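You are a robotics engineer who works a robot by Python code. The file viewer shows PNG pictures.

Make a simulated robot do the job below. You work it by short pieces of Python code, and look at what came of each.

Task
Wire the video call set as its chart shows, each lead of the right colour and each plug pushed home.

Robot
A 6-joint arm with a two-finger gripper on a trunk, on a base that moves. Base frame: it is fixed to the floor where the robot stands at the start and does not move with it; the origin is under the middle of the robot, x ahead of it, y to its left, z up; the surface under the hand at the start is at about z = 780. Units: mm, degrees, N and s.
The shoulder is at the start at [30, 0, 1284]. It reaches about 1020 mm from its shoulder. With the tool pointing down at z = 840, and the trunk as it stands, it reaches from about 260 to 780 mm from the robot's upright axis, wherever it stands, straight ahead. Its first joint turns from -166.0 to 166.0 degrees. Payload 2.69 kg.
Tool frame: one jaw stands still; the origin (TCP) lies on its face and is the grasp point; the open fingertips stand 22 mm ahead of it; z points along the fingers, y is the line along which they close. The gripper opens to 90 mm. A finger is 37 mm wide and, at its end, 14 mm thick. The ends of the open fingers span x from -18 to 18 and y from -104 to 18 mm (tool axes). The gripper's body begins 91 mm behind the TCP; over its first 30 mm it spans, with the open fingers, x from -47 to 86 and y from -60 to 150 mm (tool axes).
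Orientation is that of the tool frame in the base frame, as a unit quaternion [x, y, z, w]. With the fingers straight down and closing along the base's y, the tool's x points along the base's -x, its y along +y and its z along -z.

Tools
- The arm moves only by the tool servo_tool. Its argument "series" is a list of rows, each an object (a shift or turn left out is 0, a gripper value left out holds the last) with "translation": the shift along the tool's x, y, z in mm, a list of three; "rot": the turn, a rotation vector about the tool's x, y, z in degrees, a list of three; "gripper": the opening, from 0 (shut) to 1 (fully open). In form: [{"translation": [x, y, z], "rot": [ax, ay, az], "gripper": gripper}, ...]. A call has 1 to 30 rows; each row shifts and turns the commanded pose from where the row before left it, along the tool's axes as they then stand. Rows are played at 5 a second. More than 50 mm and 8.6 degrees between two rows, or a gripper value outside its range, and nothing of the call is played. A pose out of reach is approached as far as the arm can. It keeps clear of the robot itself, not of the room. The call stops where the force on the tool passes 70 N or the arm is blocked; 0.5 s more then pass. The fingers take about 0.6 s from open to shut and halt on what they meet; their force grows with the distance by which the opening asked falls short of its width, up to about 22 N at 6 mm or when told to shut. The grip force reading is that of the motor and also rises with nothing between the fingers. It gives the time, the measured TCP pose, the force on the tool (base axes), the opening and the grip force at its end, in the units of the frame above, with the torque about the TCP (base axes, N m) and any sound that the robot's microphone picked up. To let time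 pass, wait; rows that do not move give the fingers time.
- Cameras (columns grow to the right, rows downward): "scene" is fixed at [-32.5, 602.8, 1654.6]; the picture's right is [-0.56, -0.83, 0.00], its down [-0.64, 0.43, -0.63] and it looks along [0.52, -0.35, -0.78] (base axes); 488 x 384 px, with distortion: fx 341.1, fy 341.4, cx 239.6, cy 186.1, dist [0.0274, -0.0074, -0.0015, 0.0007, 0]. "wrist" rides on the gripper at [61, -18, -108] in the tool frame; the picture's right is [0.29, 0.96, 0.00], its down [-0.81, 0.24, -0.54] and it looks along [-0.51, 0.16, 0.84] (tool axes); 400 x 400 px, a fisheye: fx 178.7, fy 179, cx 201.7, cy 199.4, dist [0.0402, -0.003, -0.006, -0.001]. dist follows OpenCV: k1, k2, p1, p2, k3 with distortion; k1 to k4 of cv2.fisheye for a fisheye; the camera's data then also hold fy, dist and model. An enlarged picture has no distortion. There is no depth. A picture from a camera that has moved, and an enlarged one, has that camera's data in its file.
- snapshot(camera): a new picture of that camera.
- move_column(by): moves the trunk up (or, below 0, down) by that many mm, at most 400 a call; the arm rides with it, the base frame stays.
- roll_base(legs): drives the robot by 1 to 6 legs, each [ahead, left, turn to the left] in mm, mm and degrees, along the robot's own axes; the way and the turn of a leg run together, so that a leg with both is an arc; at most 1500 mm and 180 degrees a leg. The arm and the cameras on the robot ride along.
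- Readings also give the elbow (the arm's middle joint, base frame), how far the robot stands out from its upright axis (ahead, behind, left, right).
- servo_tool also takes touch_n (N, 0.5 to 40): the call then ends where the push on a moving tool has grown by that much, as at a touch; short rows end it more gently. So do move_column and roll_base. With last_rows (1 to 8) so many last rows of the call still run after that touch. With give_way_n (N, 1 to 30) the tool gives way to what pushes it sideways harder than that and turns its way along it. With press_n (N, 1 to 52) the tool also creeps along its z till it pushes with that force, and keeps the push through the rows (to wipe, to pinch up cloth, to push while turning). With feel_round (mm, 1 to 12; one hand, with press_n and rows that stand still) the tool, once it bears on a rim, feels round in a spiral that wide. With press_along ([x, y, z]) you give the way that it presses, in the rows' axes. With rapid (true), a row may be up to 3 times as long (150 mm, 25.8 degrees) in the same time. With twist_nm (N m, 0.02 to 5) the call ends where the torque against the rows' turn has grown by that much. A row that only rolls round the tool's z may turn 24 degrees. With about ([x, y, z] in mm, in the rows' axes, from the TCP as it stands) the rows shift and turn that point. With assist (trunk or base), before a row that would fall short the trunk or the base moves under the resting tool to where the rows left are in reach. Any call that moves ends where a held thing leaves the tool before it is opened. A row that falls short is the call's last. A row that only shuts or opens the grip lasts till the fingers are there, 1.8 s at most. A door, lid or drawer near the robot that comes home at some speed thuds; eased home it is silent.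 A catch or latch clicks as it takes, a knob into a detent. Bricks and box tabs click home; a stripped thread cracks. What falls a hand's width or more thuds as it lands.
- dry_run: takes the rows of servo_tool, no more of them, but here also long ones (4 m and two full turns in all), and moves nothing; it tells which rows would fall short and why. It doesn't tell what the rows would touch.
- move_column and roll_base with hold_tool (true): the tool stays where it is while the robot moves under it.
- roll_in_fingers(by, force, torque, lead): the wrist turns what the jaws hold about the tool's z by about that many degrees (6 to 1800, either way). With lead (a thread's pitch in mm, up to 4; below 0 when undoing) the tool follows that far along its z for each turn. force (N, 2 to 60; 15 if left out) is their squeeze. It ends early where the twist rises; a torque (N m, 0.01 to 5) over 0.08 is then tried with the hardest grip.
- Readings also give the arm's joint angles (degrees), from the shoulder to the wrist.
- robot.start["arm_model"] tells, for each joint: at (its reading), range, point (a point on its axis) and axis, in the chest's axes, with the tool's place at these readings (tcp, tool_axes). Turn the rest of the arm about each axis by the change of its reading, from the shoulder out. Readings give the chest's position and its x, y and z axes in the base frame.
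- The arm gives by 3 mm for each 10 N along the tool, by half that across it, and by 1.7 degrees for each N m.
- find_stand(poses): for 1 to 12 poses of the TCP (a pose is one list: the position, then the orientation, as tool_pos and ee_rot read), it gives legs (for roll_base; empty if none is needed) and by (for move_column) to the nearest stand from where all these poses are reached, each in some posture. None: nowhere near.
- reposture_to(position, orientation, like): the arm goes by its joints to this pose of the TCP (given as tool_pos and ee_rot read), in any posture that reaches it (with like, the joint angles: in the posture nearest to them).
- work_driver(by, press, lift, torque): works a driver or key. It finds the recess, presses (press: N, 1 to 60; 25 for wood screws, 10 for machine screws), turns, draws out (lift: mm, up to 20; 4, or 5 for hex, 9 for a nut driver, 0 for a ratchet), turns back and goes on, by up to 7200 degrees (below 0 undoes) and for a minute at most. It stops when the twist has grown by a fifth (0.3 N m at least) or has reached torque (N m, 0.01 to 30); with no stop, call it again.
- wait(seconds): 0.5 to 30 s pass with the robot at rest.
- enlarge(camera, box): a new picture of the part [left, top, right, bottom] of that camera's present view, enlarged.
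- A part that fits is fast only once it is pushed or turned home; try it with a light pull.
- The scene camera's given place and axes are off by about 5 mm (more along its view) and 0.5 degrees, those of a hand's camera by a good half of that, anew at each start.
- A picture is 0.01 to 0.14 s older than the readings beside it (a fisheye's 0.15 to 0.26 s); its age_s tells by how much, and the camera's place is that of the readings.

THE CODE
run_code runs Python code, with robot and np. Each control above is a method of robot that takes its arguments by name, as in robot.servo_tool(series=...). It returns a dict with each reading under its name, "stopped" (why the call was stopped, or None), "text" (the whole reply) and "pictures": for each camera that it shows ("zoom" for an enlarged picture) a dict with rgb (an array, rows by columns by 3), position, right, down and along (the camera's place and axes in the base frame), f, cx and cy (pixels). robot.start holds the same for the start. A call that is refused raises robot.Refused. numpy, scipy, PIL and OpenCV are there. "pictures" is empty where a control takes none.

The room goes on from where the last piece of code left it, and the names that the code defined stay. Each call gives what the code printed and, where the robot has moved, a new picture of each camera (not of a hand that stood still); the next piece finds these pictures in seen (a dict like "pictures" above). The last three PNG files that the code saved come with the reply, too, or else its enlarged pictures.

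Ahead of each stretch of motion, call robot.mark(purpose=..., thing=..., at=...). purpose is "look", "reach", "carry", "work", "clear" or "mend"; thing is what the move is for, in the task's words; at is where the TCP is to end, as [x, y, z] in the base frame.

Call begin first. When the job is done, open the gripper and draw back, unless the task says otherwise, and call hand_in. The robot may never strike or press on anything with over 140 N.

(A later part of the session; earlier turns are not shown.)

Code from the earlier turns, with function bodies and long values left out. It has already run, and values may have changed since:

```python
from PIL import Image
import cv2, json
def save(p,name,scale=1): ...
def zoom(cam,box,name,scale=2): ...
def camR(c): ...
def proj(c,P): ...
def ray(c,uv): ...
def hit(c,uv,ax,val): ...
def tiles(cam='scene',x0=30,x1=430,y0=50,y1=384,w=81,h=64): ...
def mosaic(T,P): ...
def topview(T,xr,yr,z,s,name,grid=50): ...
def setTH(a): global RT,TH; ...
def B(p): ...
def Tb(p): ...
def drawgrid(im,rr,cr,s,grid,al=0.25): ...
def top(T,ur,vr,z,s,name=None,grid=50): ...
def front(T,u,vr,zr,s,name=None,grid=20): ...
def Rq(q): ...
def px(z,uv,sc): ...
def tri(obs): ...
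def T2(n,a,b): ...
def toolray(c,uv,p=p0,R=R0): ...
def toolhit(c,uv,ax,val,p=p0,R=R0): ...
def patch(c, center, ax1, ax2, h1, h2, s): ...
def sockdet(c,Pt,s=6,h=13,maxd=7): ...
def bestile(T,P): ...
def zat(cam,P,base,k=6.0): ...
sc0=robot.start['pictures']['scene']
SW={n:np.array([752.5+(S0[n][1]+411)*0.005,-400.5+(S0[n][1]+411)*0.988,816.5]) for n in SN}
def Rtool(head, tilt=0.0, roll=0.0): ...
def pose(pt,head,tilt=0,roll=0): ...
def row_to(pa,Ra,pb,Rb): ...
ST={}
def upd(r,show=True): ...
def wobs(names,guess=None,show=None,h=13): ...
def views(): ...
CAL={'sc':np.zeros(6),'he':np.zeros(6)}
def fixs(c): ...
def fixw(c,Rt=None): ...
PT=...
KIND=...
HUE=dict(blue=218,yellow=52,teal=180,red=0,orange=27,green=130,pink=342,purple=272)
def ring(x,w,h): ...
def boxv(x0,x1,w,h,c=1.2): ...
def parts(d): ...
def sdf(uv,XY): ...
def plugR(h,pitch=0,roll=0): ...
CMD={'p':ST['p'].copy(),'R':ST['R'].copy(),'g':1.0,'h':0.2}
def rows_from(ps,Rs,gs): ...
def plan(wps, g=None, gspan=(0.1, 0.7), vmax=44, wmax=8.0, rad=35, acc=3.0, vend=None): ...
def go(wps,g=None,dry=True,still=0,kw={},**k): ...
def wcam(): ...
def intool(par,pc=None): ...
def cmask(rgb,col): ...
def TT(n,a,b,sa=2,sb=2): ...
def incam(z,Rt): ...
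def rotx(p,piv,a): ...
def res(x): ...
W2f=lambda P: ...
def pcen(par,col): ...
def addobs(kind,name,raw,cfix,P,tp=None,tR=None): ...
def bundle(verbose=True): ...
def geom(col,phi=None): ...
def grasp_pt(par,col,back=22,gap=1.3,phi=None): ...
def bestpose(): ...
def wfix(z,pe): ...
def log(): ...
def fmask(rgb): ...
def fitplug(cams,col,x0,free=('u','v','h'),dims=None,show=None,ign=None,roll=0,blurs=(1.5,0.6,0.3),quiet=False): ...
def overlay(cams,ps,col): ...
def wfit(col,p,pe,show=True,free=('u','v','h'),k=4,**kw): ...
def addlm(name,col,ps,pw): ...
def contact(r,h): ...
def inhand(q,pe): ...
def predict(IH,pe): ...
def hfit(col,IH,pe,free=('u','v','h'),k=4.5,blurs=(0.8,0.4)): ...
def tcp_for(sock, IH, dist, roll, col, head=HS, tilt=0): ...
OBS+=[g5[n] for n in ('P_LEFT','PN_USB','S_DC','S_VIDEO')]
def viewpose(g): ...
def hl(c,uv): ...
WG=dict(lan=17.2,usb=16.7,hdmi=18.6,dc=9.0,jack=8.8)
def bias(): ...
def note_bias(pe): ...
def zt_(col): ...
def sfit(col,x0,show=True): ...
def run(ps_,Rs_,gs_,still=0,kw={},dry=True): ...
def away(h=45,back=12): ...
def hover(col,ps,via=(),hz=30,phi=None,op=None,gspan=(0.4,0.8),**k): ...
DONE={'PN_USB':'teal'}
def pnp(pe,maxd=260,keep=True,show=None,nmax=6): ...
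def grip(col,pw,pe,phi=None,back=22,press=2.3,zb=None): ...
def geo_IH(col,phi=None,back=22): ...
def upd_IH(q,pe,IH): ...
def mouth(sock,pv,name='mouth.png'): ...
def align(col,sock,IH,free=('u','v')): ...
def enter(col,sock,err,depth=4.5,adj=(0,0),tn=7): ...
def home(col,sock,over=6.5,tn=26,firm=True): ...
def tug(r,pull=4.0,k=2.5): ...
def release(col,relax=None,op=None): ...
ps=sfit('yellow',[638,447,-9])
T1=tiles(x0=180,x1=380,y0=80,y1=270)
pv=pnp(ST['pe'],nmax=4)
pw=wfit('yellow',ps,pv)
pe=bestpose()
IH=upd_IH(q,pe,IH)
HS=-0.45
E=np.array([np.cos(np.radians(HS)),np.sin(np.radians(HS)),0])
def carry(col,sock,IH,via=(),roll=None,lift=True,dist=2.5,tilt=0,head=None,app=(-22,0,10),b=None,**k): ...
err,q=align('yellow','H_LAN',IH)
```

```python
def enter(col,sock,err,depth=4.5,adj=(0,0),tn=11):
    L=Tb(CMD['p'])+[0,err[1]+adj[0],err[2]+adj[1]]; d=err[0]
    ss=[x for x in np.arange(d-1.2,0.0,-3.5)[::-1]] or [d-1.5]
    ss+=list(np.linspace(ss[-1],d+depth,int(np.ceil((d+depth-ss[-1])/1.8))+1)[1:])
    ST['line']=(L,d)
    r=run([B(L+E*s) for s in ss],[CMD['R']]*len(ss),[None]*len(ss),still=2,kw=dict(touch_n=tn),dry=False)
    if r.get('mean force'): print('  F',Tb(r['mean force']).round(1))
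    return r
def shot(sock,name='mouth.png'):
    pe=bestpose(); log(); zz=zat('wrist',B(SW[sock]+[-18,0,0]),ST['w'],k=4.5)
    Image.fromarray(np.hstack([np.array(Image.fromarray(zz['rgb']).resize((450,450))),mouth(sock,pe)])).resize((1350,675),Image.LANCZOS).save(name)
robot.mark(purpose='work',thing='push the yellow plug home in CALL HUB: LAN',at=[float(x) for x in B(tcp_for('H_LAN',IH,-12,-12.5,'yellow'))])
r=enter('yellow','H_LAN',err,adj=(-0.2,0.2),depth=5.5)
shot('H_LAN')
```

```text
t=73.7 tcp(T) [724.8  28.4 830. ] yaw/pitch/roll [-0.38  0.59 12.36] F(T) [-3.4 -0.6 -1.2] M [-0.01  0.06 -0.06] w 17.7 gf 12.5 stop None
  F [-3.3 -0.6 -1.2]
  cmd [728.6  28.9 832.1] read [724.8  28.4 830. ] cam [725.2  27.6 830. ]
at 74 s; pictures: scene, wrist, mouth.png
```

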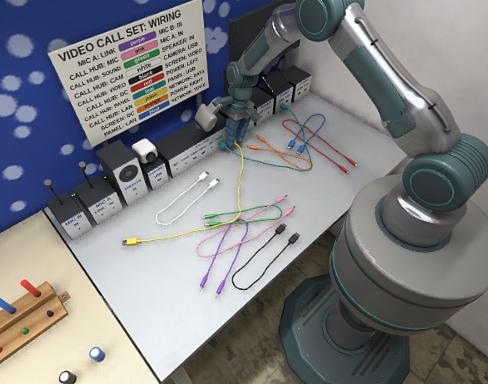

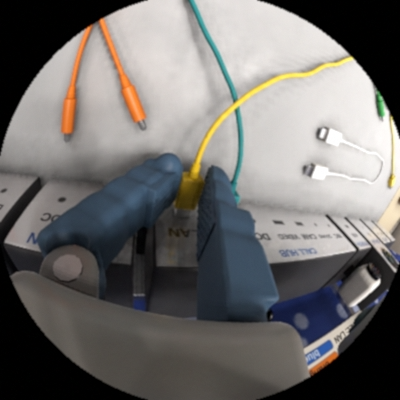

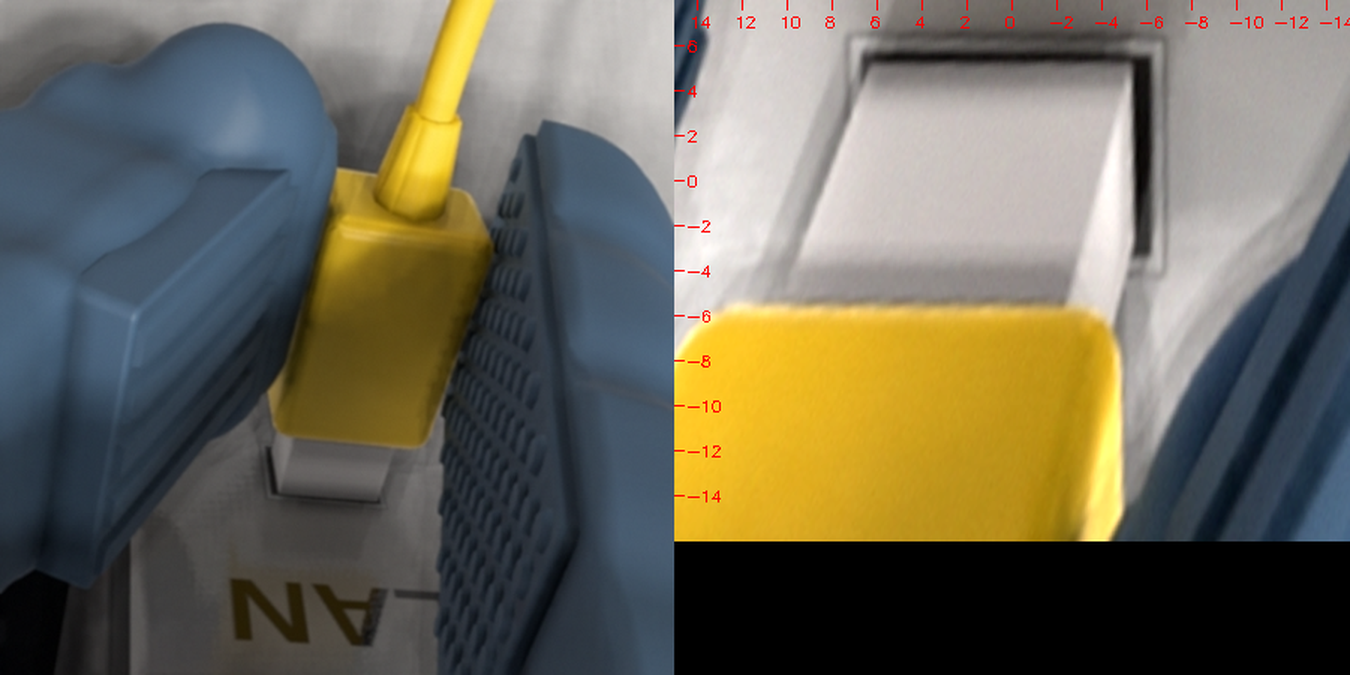

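```python
def heard(r): return [l for l in r['text'].split('\n') if l.startswith('heard')]
r=home('yellow','H_LAN',over=7.5)
if heard(r) and not r['stopped']: r=tug(r)
shot('H_LAN')
```

```text
t=75.9 tcp(T) [733.6  28.3 830.2] yaw/pitch/roll [-0.59  0.85 12.37] F(T) [-18.8  -2.9   0.2] M [-0.06  0.21 -0.16] w 17.2 gf 22.6 stop None heard: snap
  F [-18.3  -3.5  -0.2]
t=77.0 tcp(T) [733.4  28.3 829.8] yaw/pitch/roll [-0.69 -0.08 12.54] F(T) [ 2.  -1.3 -2.8] M [ 0.01  0.06 -0.06] w 17.2 gf 22.0 stop None
  pull [ 2.1 -1.8 -2.8] back 8.9
  cmd [734.7  28.8 832.1] read [733.4  28.3 829.8] cam [735.1  27.9 829.7]
at 77 s; pictures: scene, wrist, mouth.png
```

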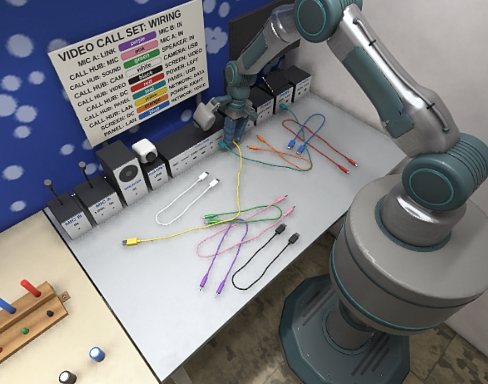

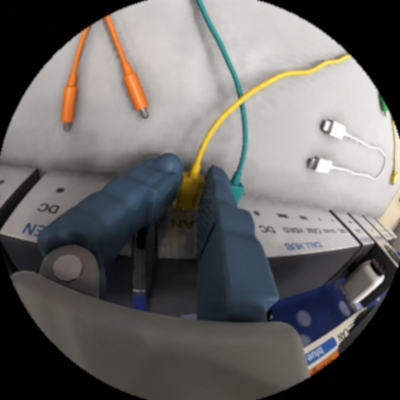

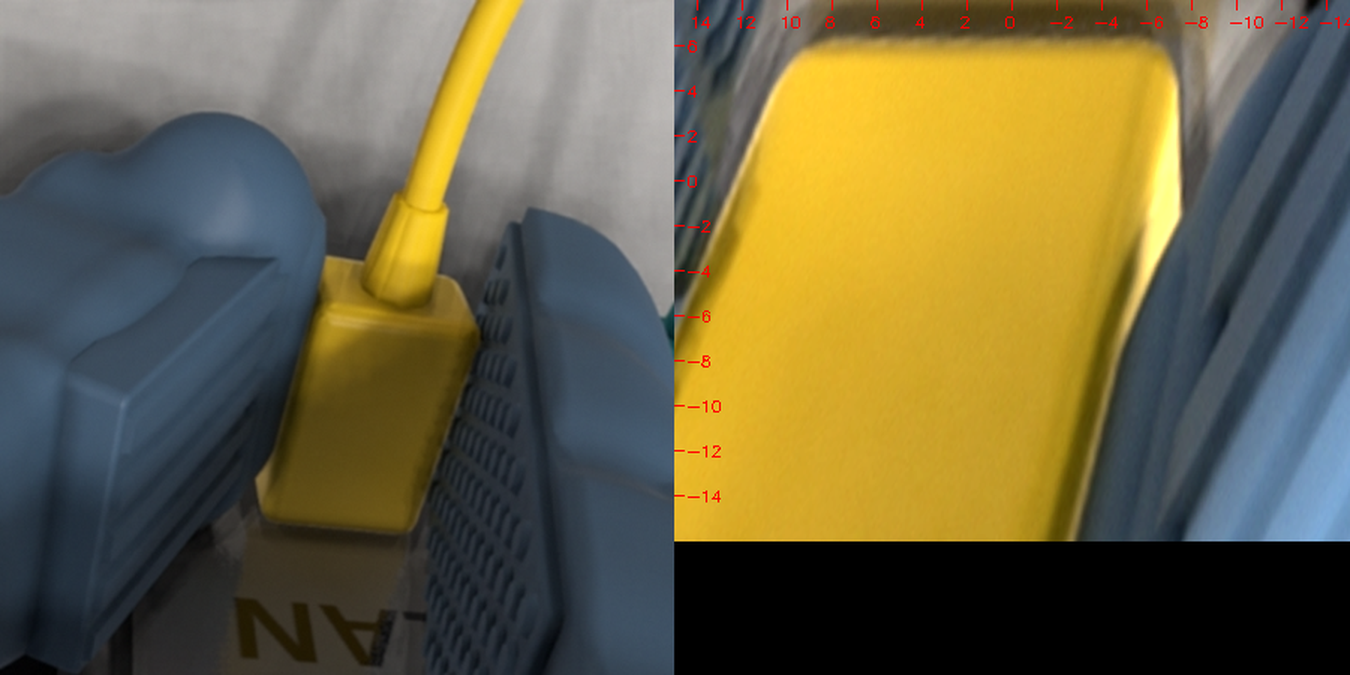

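```python
DONE['H_LAN']='yellow'
z=fixs(zat('scene',B([630,490,788]),sc0,k=4)); 
def findplug(col,c,guess,rad=45):
    # coarse place and heading of a plug from its colour blob in a top view
    s=3; im=top([c],(guess[0]-rad,guess[0]+rad),(guess[1]-rad,guess[1]+rad),zt_(col),s,grid=0); M=cmask(im,col)
    m=(M>0.45*M.max()).astype(np.uint8) if col in HUE else ((M<0.3) if col=='black' else (M>0.93)).astype(np.uint8)
    core=cv2.morphologyEx(m,cv2.MORPH_OPEN,cv2.getStructuringElement(cv2.MORPH_ELLIPSE,(25,25)))
    n,lab,st,ce=cv2.connectedComponentsWithStats(core); i=1+int(np.argmin(np.hypot(*(ce[1:]-rad*s).T)))
    yy,xx=np.nonzero(lab==i); P=np.stack([guess[0]+rad-yy/s,guess[1]+rad-xx/s],1); cen=P.mean(0)
    w,V=np.linalg.eigh(np.cov(P.T)); e=V[:,1]
    def val(q): 
        return cv2.GaussianBlur(m.astype(np.float32),(0,0),6)[int(np.clip((guess[0]+rad-q[0])*s,0,m.shape[0]-1)),int(np.clip((guess[1]+rad-q[1])*s,0,m.shape[1]-1))]
    if sum(val(cen+e*t) for t in(20,24,28))>sum(val(cen-e*t) for t in(20,24,28)): e=-e
    sh=cen+e*14; out=[sh[0],sh[1],float(np.degrees(np.arctan2(e[1],e[0])))]; print(col,np.round(out,1)); return out
g_=findplug('yellow',z,(630,490)); ps=sfit('yellow',g_); Image.fromarray(ps['im']).save('fit.png')
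```

```text
yellow [646.9 503.7  50.7]
yellow {'u': 646.64, 'v': 505.4, 'h': 54.94, 'rms': 0.09}
at 77 s; pictures: fit.png
```

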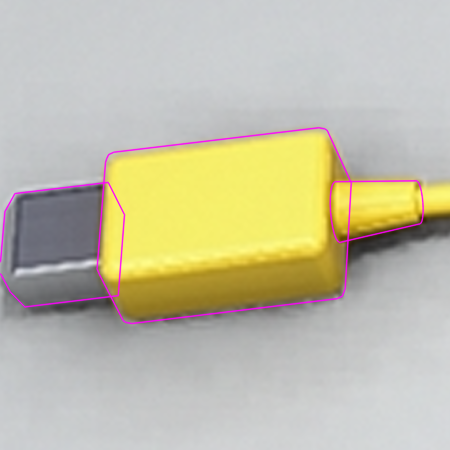

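```python
def markclear(what):
    robot.mark(purpose='clear',thing=what,at=[float(x) for x in B(away()[1][0])])
markclear('yellow plug in CALL HUB: LAN')
release('yellow',relax=1.0)
robot.mark(purpose='reach',thing='yellow lead, second plug',at=[float(x) for x in B(grasp_pt(ps,'yellow',phi=10.5))])
pw=hover('yellow',ps,via=away()+[([640,200,895],18,0,-12)],phi=10.5)
pv=pnp(ST['pe'],nmax=3)
pw=wfit('yellow',ps,pv)
Image.fromarray(np.hstack([ps['im'],pw['im']])).save('fit.png')
```

```text
t=77.8 tcp(T) [733.2  28.6 832.2] yaw/pitch/roll [-0.67  0.04 12.54] F(T) [-1.  -0.3  0.7] M [-0.06  0.01  0.03] w 23.5 gf 0.1 stop None
t=81.9 tcp(T) [626.  494.3 832.6] yaw/pitch/roll [55.01  0.17 10.37] F(T) [-0.1 -0.1  0.3] M [ 0.01 -0.    0.03] w 23.5 gf 0.1 stop None
  bias [ 3.2 -1.6  2.3] mean [ 2.9 -0.   2. ]
yellow {'u': 645.75, 'v': 503.38, 'h': 54.73, 'rms': 0.09}
  pnp ['MICB_IN'] shift [ 1.02 -0.09  1.03] rot [ 0.03 -0.05 -0.03] cost 1.8
yellow {'u': 646.96, 'v': 503.96, 'h': 54.86, 'rms': 0.07}
at 82 s; pictures: scene, wrist, fit.png
```

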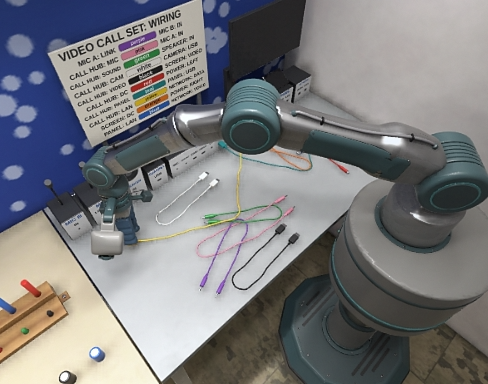

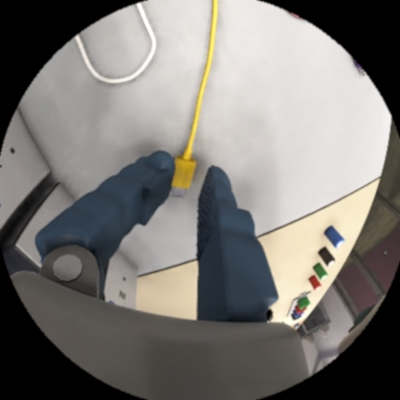

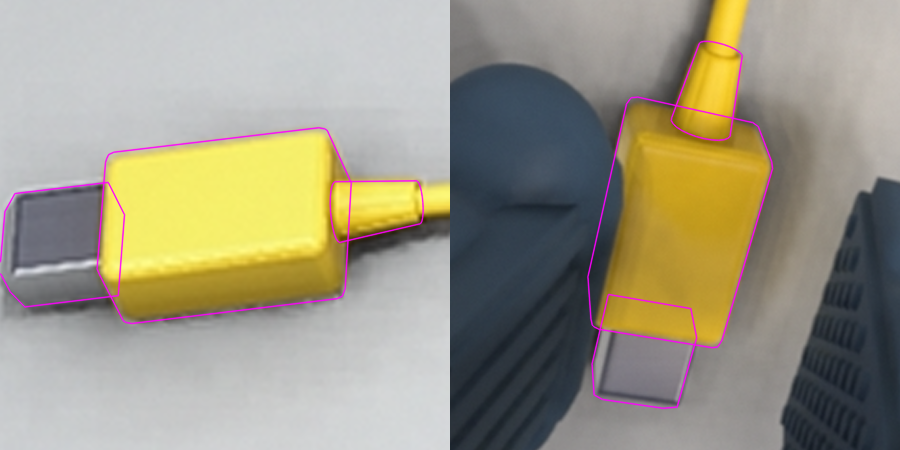

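```python
def take(col,pw,pv,phi=None,zb=None,back=22,press=2.6):
    r=grip(col,pw,pv,phi=phi,zb=zb,back=back,press=press)
    pe=bestpose(); IH=geo_IH(col,phi,back)
    q=hfit(col,IH,pe,free=('u','v')); save({'rgb':q['im']},'fit.png',1.5)
    IH=upd_IH(q,pe,IH); print('  in hand',IH[0].round(2)); return IH
IH=take('yellow',pw,pv,phi=10.5,zb=0.8)
```

```text
t=83.6 tcp(T) [625.7 490.6 801.9] yaw/pitch/roll [5.499e+01 1.000e-02 1.041e+01] F(T) [-1.1 -0.1  6. ] M [ 0.06 -0.03 -0.02] w 19.0 gf 0.0 stop None
  F fwd/left/up [-0.4  0.7  5.7] contact fwd 12.3 left -0.9
  contact at cmd z 802.5
t=84.6 tcp(T) [625.7 490.6 801.9] yaw/pitch/roll [ 5.505e+01 -2.000e-02  1.067e+01] F(T) [-0.6 -0.1  6.2] M [0.02 0.06 0.01] w 17.6 gf 10.2 stop None
yellow {'u': 645.57, 'v': 507.0, 'rms': 0.16}
  predicted {'u': 643.76, 'v': 504.65, 'z': 786.9, 'h': 55.05, 'pitch': -0.02, 'roll': 0.47}
  in hand [-24.96  -9.31  12.71]
at 85 s; pictures: scene, wrist, fit.png
```

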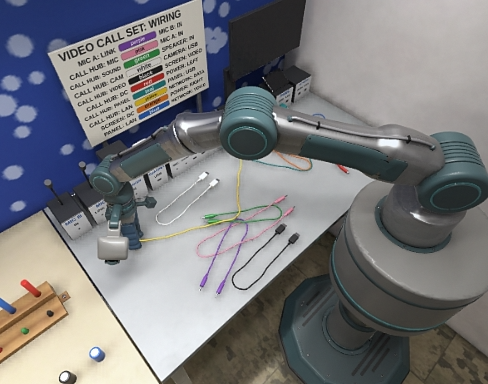

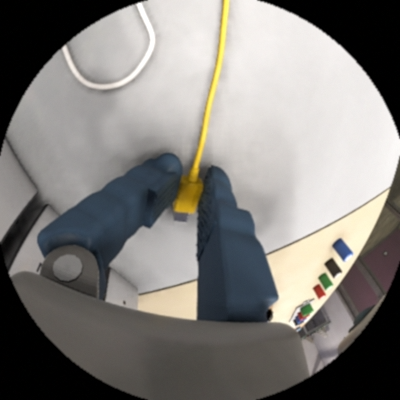

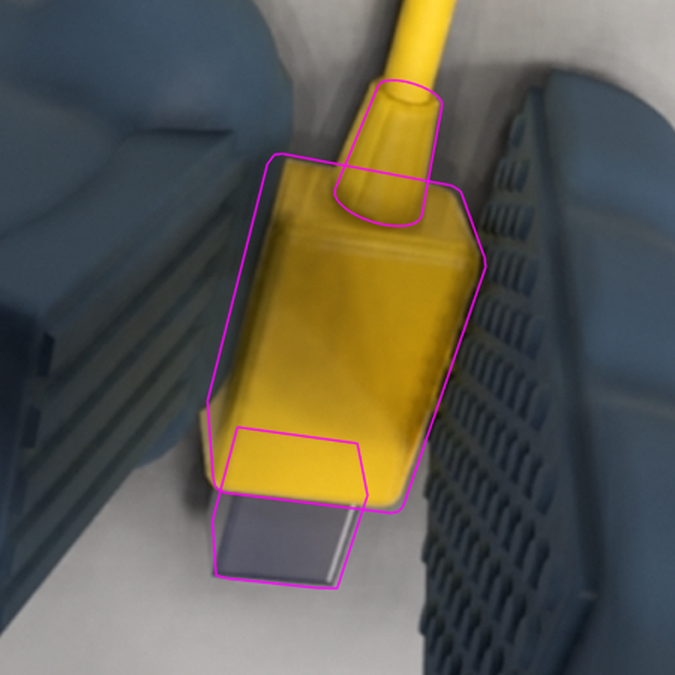

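```python
robot.mark(purpose='carry',thing='yellow lead, second plug to NETWORK: DATA',at=[float(x) for x in B(tcp_for('N_DATA',IH,-12,-5.5,'yellow'))])
via=[([600,420,960],40,0,-10),([580,160,1200],15,0,-8),([540,-70,1220],0,0,-6),([440,-185,1100],0,0,-5.5),([520,-290,975],HS,0,-5),([650,-350,868],HS,0,-5)]
pre=tcp_for('N_DATA',IH,3,-5,'yellow'); print(pre)
ps_,Rs_,gs_,Q=plan([(Tb(CMD['p'])+[0,0,22],CMD['h'],0,CMD['roll'])]+via+[(pre,HS,0,-5)],rad=70); print(len(ps_))
rows=rows_from(ps_[1::2]+[ps_[-1]],Rs_[1::2]+[Rs_[-1]],[None]*40); print(robot.dry_run(series=rows)['text'])
```

```text
[ 710.86559483 -357.09121927  829.47195497]
34
every row is in reach
at 85 s; pictures: scene, wrist
```

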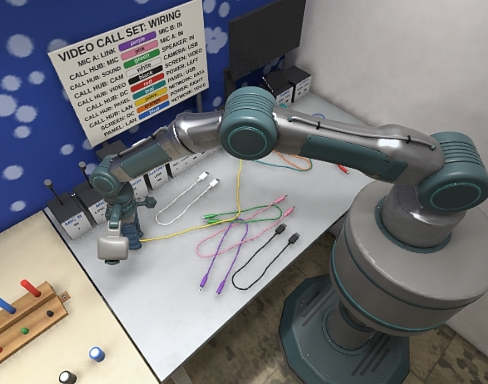

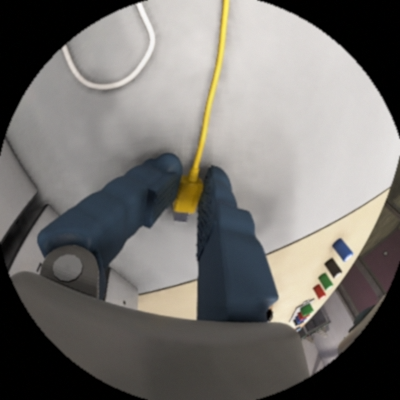

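```python
def wall(r):
    so=r['stands out']; x,y,h=r['robot x, y, heading']; v=Tb([x,y,0])[1]-so[3]; print('  rightmost v %.0f, room to wall %.0f'%(v,v+457)); return v+457
via[-1]=([655,-345,862],HS,0,-5)
W=[(Tb(CMD['p'])+[0,0,22],CMD['h'],0,CMD['roll'])]+via
print(len(plan(W,rad=70,vmax=49,acc=2.5)[0]))
r=go(W,rad=70,vmax=49,acc=2.5); wall(r)
```

```text
29
t=91.5 tcp(T) [ 654.  -344.6  860.8] yaw/pitch/roll [-0.48 -0.01  4.94] F(T) [0.3 0.6 0.3] M [ 0.02  0.04 -0.02] w 17.6 gf 10.5 stop None
  rightmost v -430, room to wall 27
at 92 s; pictures: scene, wrist
```

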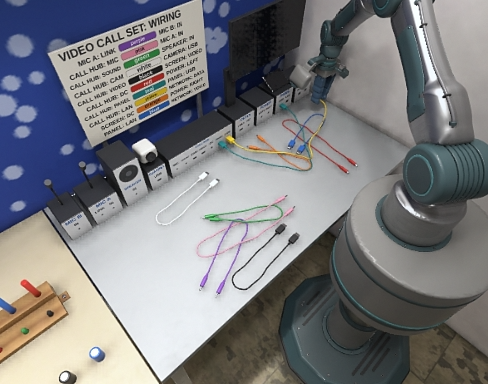

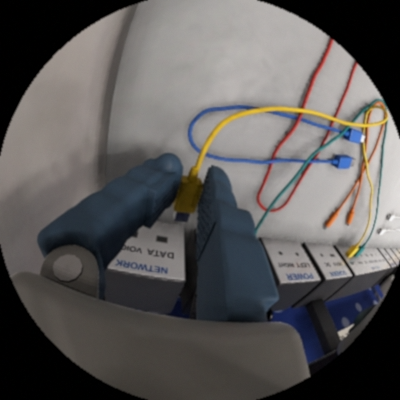

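```python
r=carry('yellow','N_DATA',IH,roll=-6.8,lift=False,b=(2.6,0.3,1.4),dist=3,kw=dict(touch_n=10) if 0 else {}); wall(r)
err,q=align('yellow','N_DATA',IH)
```

```text
t=92.8 tcp(T) [ 710.9 -357.6  830.8] yaw/pitch/roll [-0.6  -0.02  6.66] F(T) [-0.3 -0.8 -0.1] M [ 0.01  0.01 -0.02] w 17.6 gf 10.7 stop None
  rightmost v -449, room to wall 8
  bias [2.3 0.9 1.3] mean [2.6 0.1 2.1]
  pnp ['N_DATA', 'P_RIGHT'] shift [-1.67 -0.27 -1.  ] rot [ 0.13  0.05 -0.14] cost 6.7
yellow {'u': 734.77, 'v': -366.51, 'rms': 0.06}
  predicted {'u': 734.37, 'v': -366.26, 'z': 815.14, 'h': -0.6, 'pitch': -0.02, 'roll': -3.54}
  socket - nose [4.01 1.14 0.85]
at 93 s; pictures: scene, wrist, align.png
```

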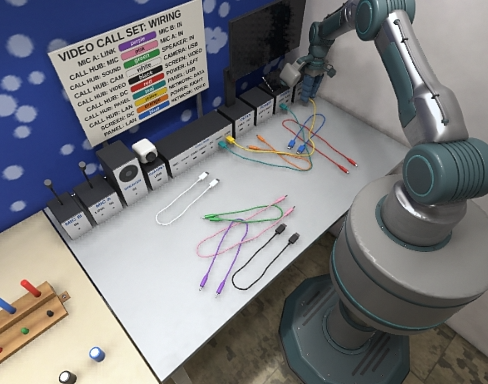

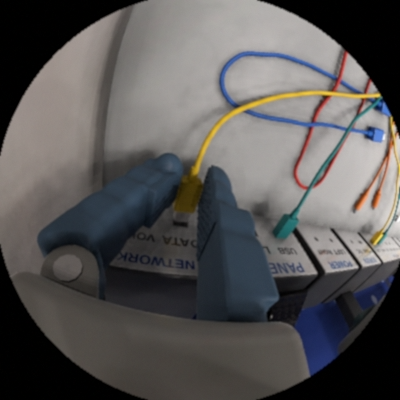

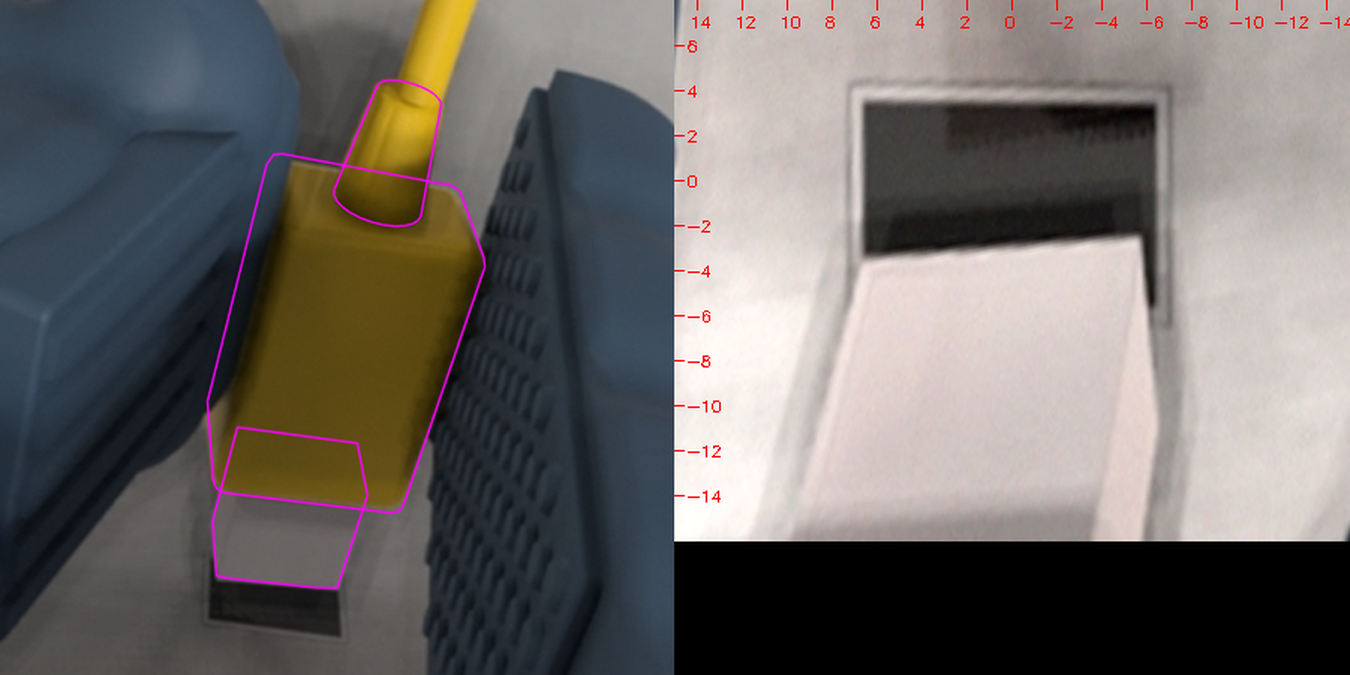

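```python
OBS[:]=[o for o in OBS if not (o[1]=='N_DATA' and o[0]=='wrist' and np.linalg.norm(o[4]-ST['p'])<1)]
robot.mark(purpose='work',thing='push the yellow plug home in NETWORK: DATA',at=[float(x) for x in B(tcp_for('N_DATA',IH,-12,-6.8,'yellow'))])
r=enter('yellow','N_DATA',np.array([4.4,1.0,-0.1]),depth=5.5)
shot('N_DATA'); wall(r)
```

```text
t=94.4 tcp(T) [ 720.7 -357.4  831.5] yaw/pitch/roll [-0.59  0.1   6.67] F(T) [-6.1  1.   1.1] M [ 0.03  0.04 -0.02] w 17.3 gf 10.0 stop None
  F [-6.   1.1  0.5]
  cmd [ 723.4 -356.2  831. ] read [ 720.7 -357.4  831.5] cam [ 719.1 -357.   829.7]
  rightmost v -449, room to wall 8
at 94 s; pictures: scene, wrist, mouth.png
```

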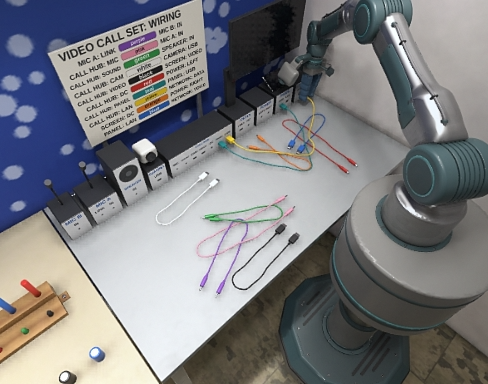

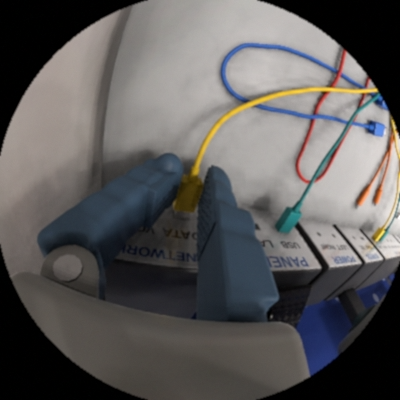

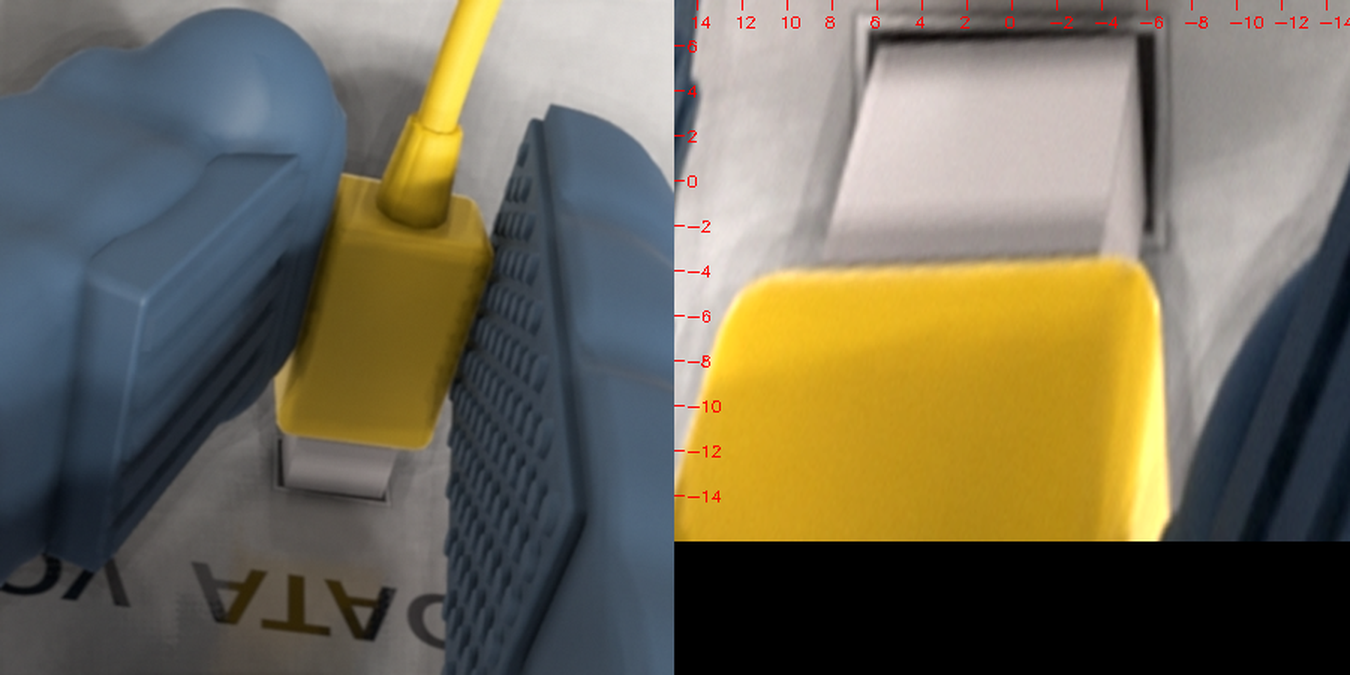

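```python
r=home('yellow','N_DATA',over=8)
if heard(r) and not r['stopped']: r=tug(r,k=2.35)
shot('N_DATA')
```

```text
t=96.6 tcp(T) [ 729.5 -356.6  830.4] yaw/pitch/roll [-0.9   0.58  6.7 ] F(T) [-21.   -0.1   4. ] M [-0.01  0.12 -0.14] w 16.6 gf 21.8 stop None heard: snap
  F [-20.9   0.6   3.3]
t=97.7 tcp(T) [ 729.3 -356.7  830. ] yaw/pitch/roll [-0.61 -0.24  6.53] F(T) [ 4.  -2.2 -4.2] M [ 0.04 -0.01 -0.01] w 16.6 gf 21.9 stop None
  pull [ 4.  -1.8 -3.5] back 10.6
  cmd [ 728.3 -356.3  831. ] read [ 729.3 -356.7  830. ] cam [ 729.4 -358.4  828.9]
at 98 s; pictures: scene, wrist, mouth.png
```

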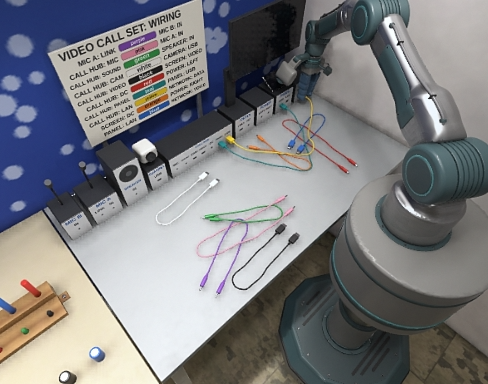

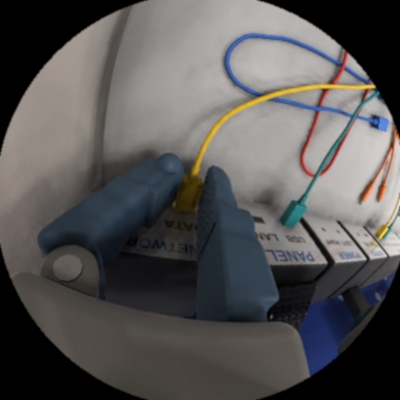

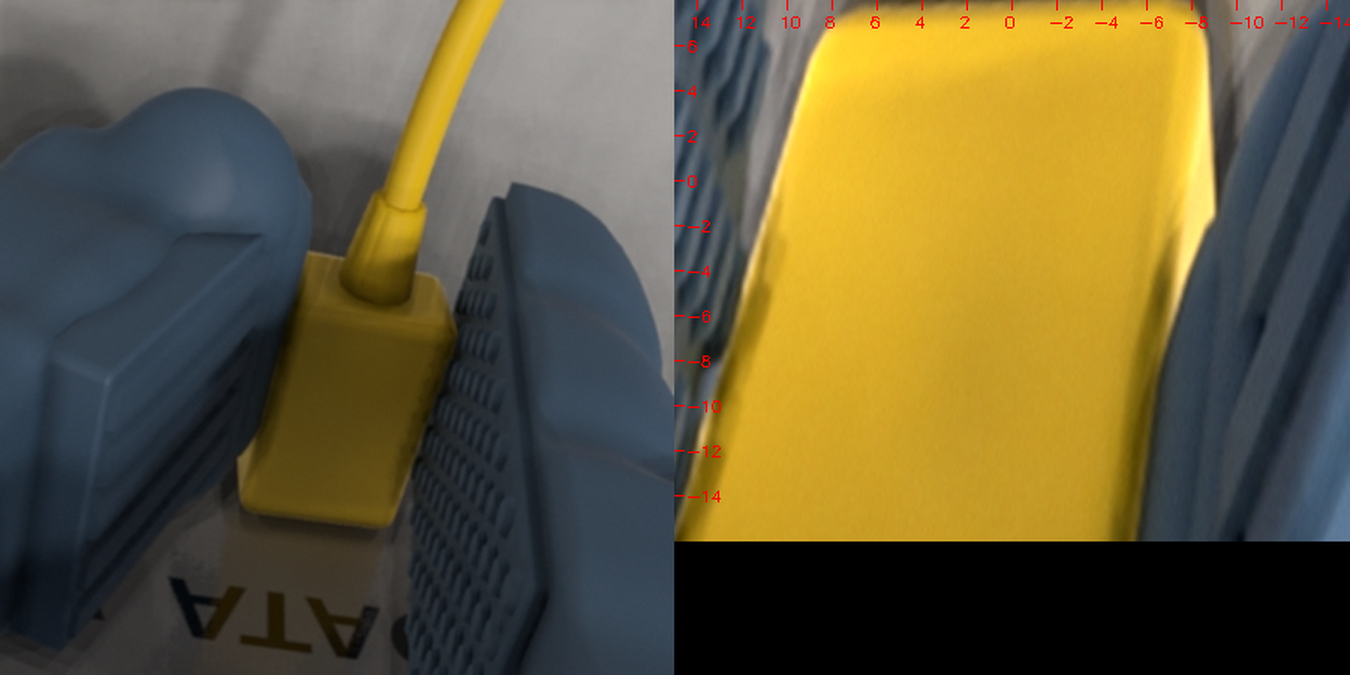

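```python
DONE['N_DATA']='yellow'
T1=tiles(x0=215,x1=350,y0=85,y1=190); top([fixs(t) for t in T1],(350,770),(-460,80),784,2.6,'top.png',grid=50);
zs=zat('scene',B([560,-160,785]),sc0,k=7); save(zs,'s.png',2.5)
```

```text
at 98 s; pictures: top.png, s.png
```

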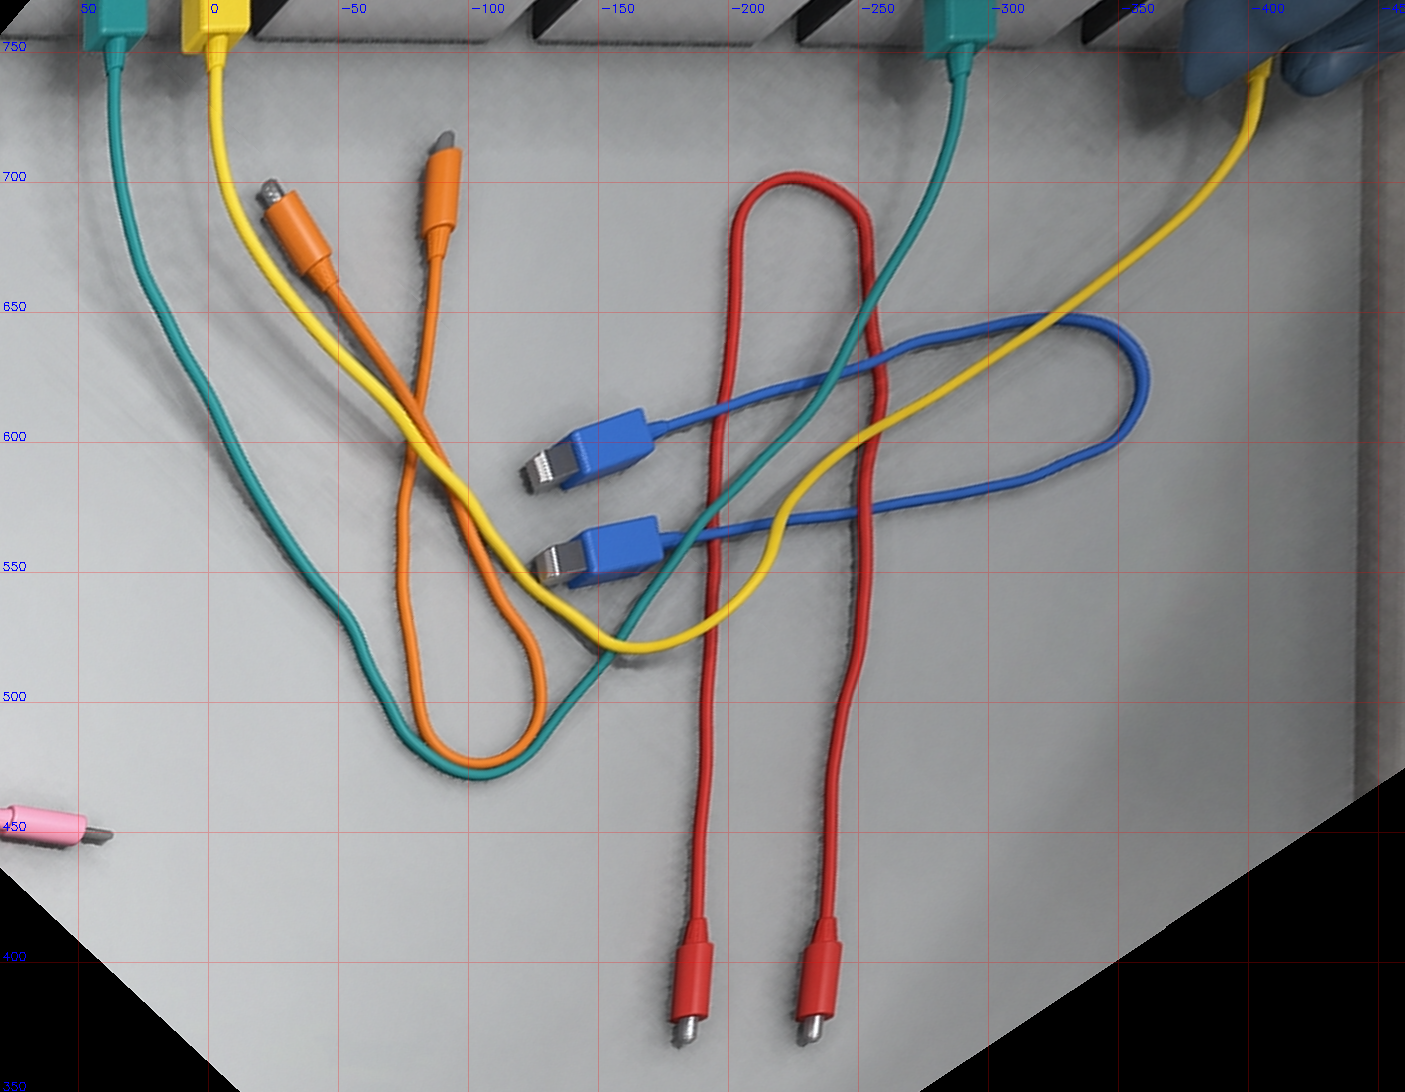

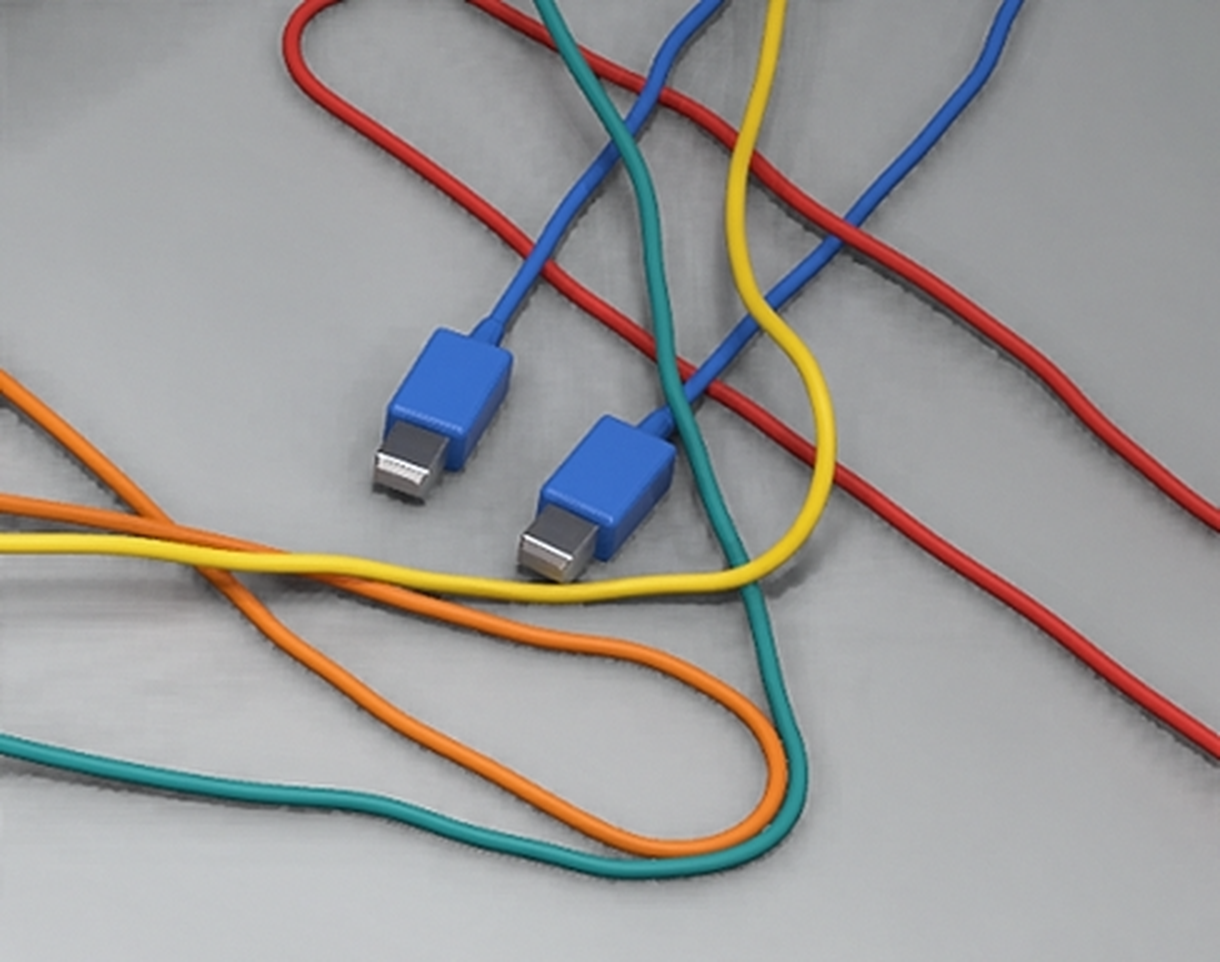

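```python
ps=sfit('blue',[593,-134,108])
c=Tb(CMD['p'])
robot.mark(purpose='clear',thing='yellow plug in NETWORK: DATA',at=[float(x) for x in B(c+[-15,5,50])])
release('yellow',op=23)
c=Tb(CMD['p'])
robot.mark(purpose='reach',thing='blue lead, first plug',at=[float(x) for x in B(grasp_pt(ps,'blue'))])
pw=hover('blue',ps,via=[(c+[-1,1.2,16],HS,0,-6),(c+[-15,8,50],HS,0,-5),([650,-250,895],35,0,-8)])
pv=ST['pe']
Image.fromarray(np.hstack([ps['im'],pw['im']])).save('fit.png')
zs=zat('scene',B(SW['N_DATA']+[-15,20,0]),sc0,k=10); save(zs,'s.png',2)
```

```text
blue {'u': 589.61, 'v': -133.45, 'h': 109.6, 'rms': 0.13}
t=98.7 tcp(T) [ 727.6 -357.5  830.6] yaw/pitch/roll [-0.58  0.2   6.91] F(T) [-0.1  0.9  0.5] M [0.04 0.   0.01] w 23.1 gf 0.1 stop None
t=102.8 tcp(T) [ 588.1 -157.4  834.1] yaw/pitch/roll [1.0967e+02 1.0000e-01 1.2500e+01] F(T) [1.  1.  0.5] M [0.   0.02 0.01] w 23.1 gf 0.1 stop None
  bias [2.8 0.5 0.6] mean [2.5 0.3 1.3]
blue {'u': 591.48, 'v': -134.67, 'h': 107.45, 'rms': 0.1}
at 103 s; pictures: scene, wrist, fit.png, s.png
```

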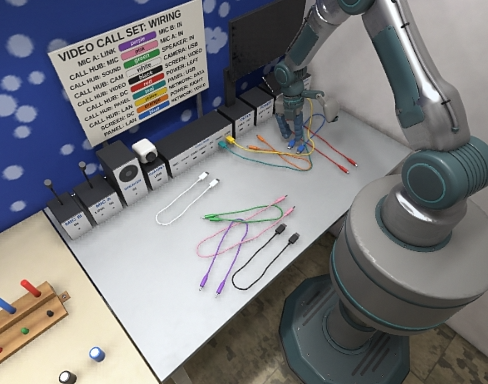

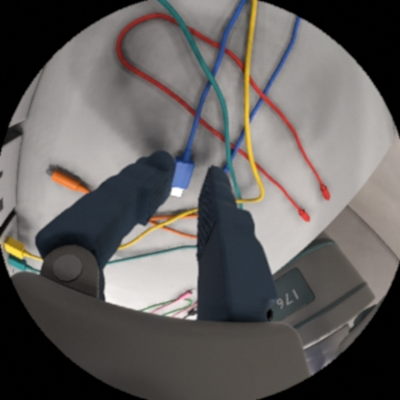

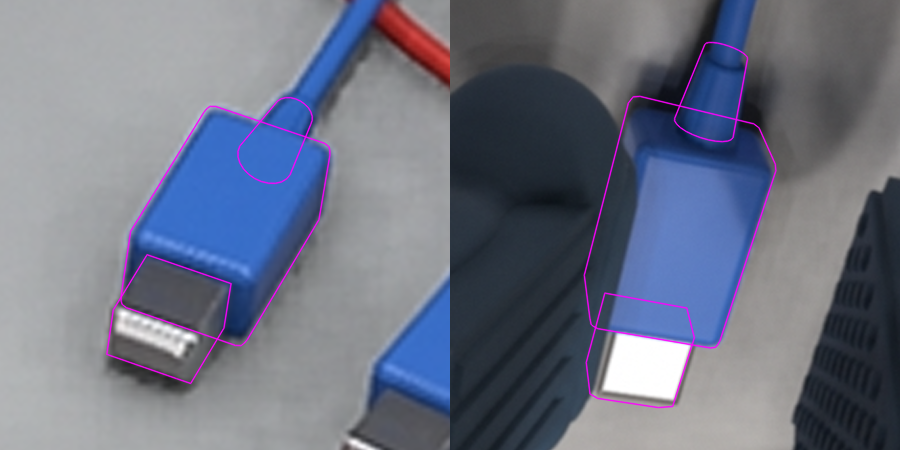

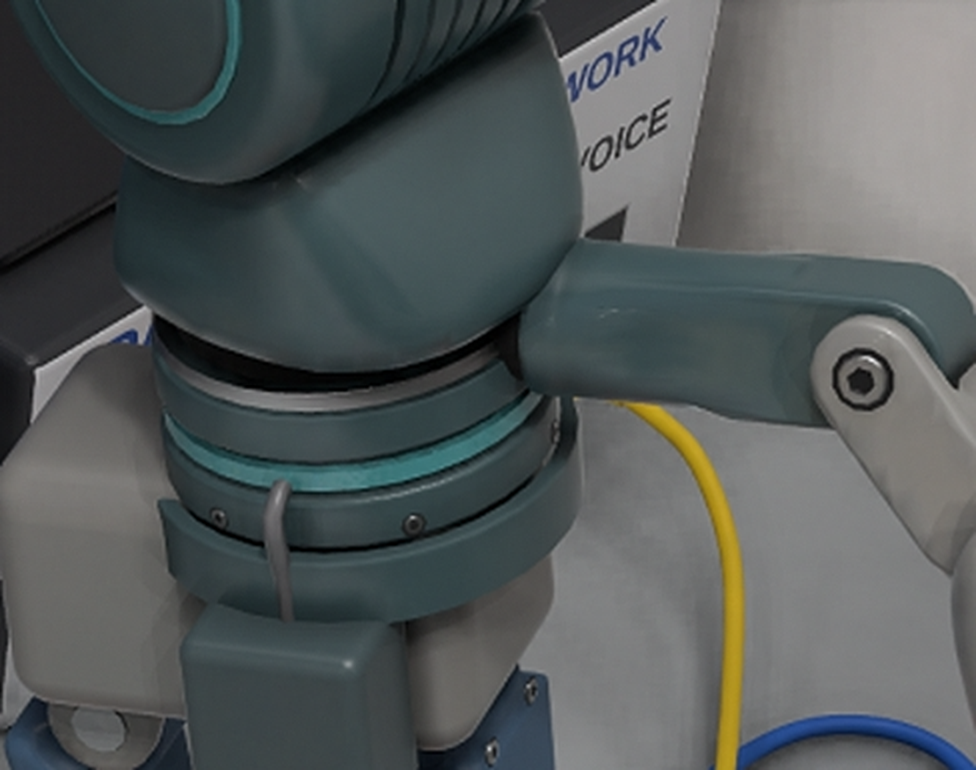

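```python
IH=take('blue',pw,pv,zb=0.6)
```

```text
t=104.4 tcp(T) [ 588.9 -157.9  800.8] yaw/pitch/roll [107.76   0.17  12.72] F(T) [ 0.9 -1.2  3. ] M [ 0.    0.   -0.03] w 18.8 gf 0.1 stop None
  F fwd/left/up [-1.2 -0.4  3.6] contact fwd 7.2 left 2.3
t=105.1 tcp(T) [ 588.9 -157.9  800.7] yaw/pitch/roll [ 1.0774e+02 -2.0000e-02  1.2840e+01] F(T) [-1.1  0.1  7.3] M [-0.04  0.04  0.02] w 18.8 gf 0.1 stop None
  F fwd/left/up [-0.1  1.   6.8] contact fwd -4.3 left 4.0
  contact at cmd z 801.4
t=106.1 tcp(T) [ 588.9 -157.8  800.8] yaw/pitch/roll [1.0775e+02 8.0000e-02 1.2780e+01] F(T) [-1.1 -0.7  6.8] M [0.07 0.11 0.05] w 17.8 gf 11.4 stop None
blue {'u': 589.18, 'v': -132.48, 'rms': 0.07}
  predicted {'u': 589.89, 'v': -134.54, 'z': 786.79, 'h': 107.75, 'pitch': 0.08, 'roll': 0.58}
  in hand [-24.18  -9.29  12.27]
at 106 s; pictures: scene, wrist, fit.png
```

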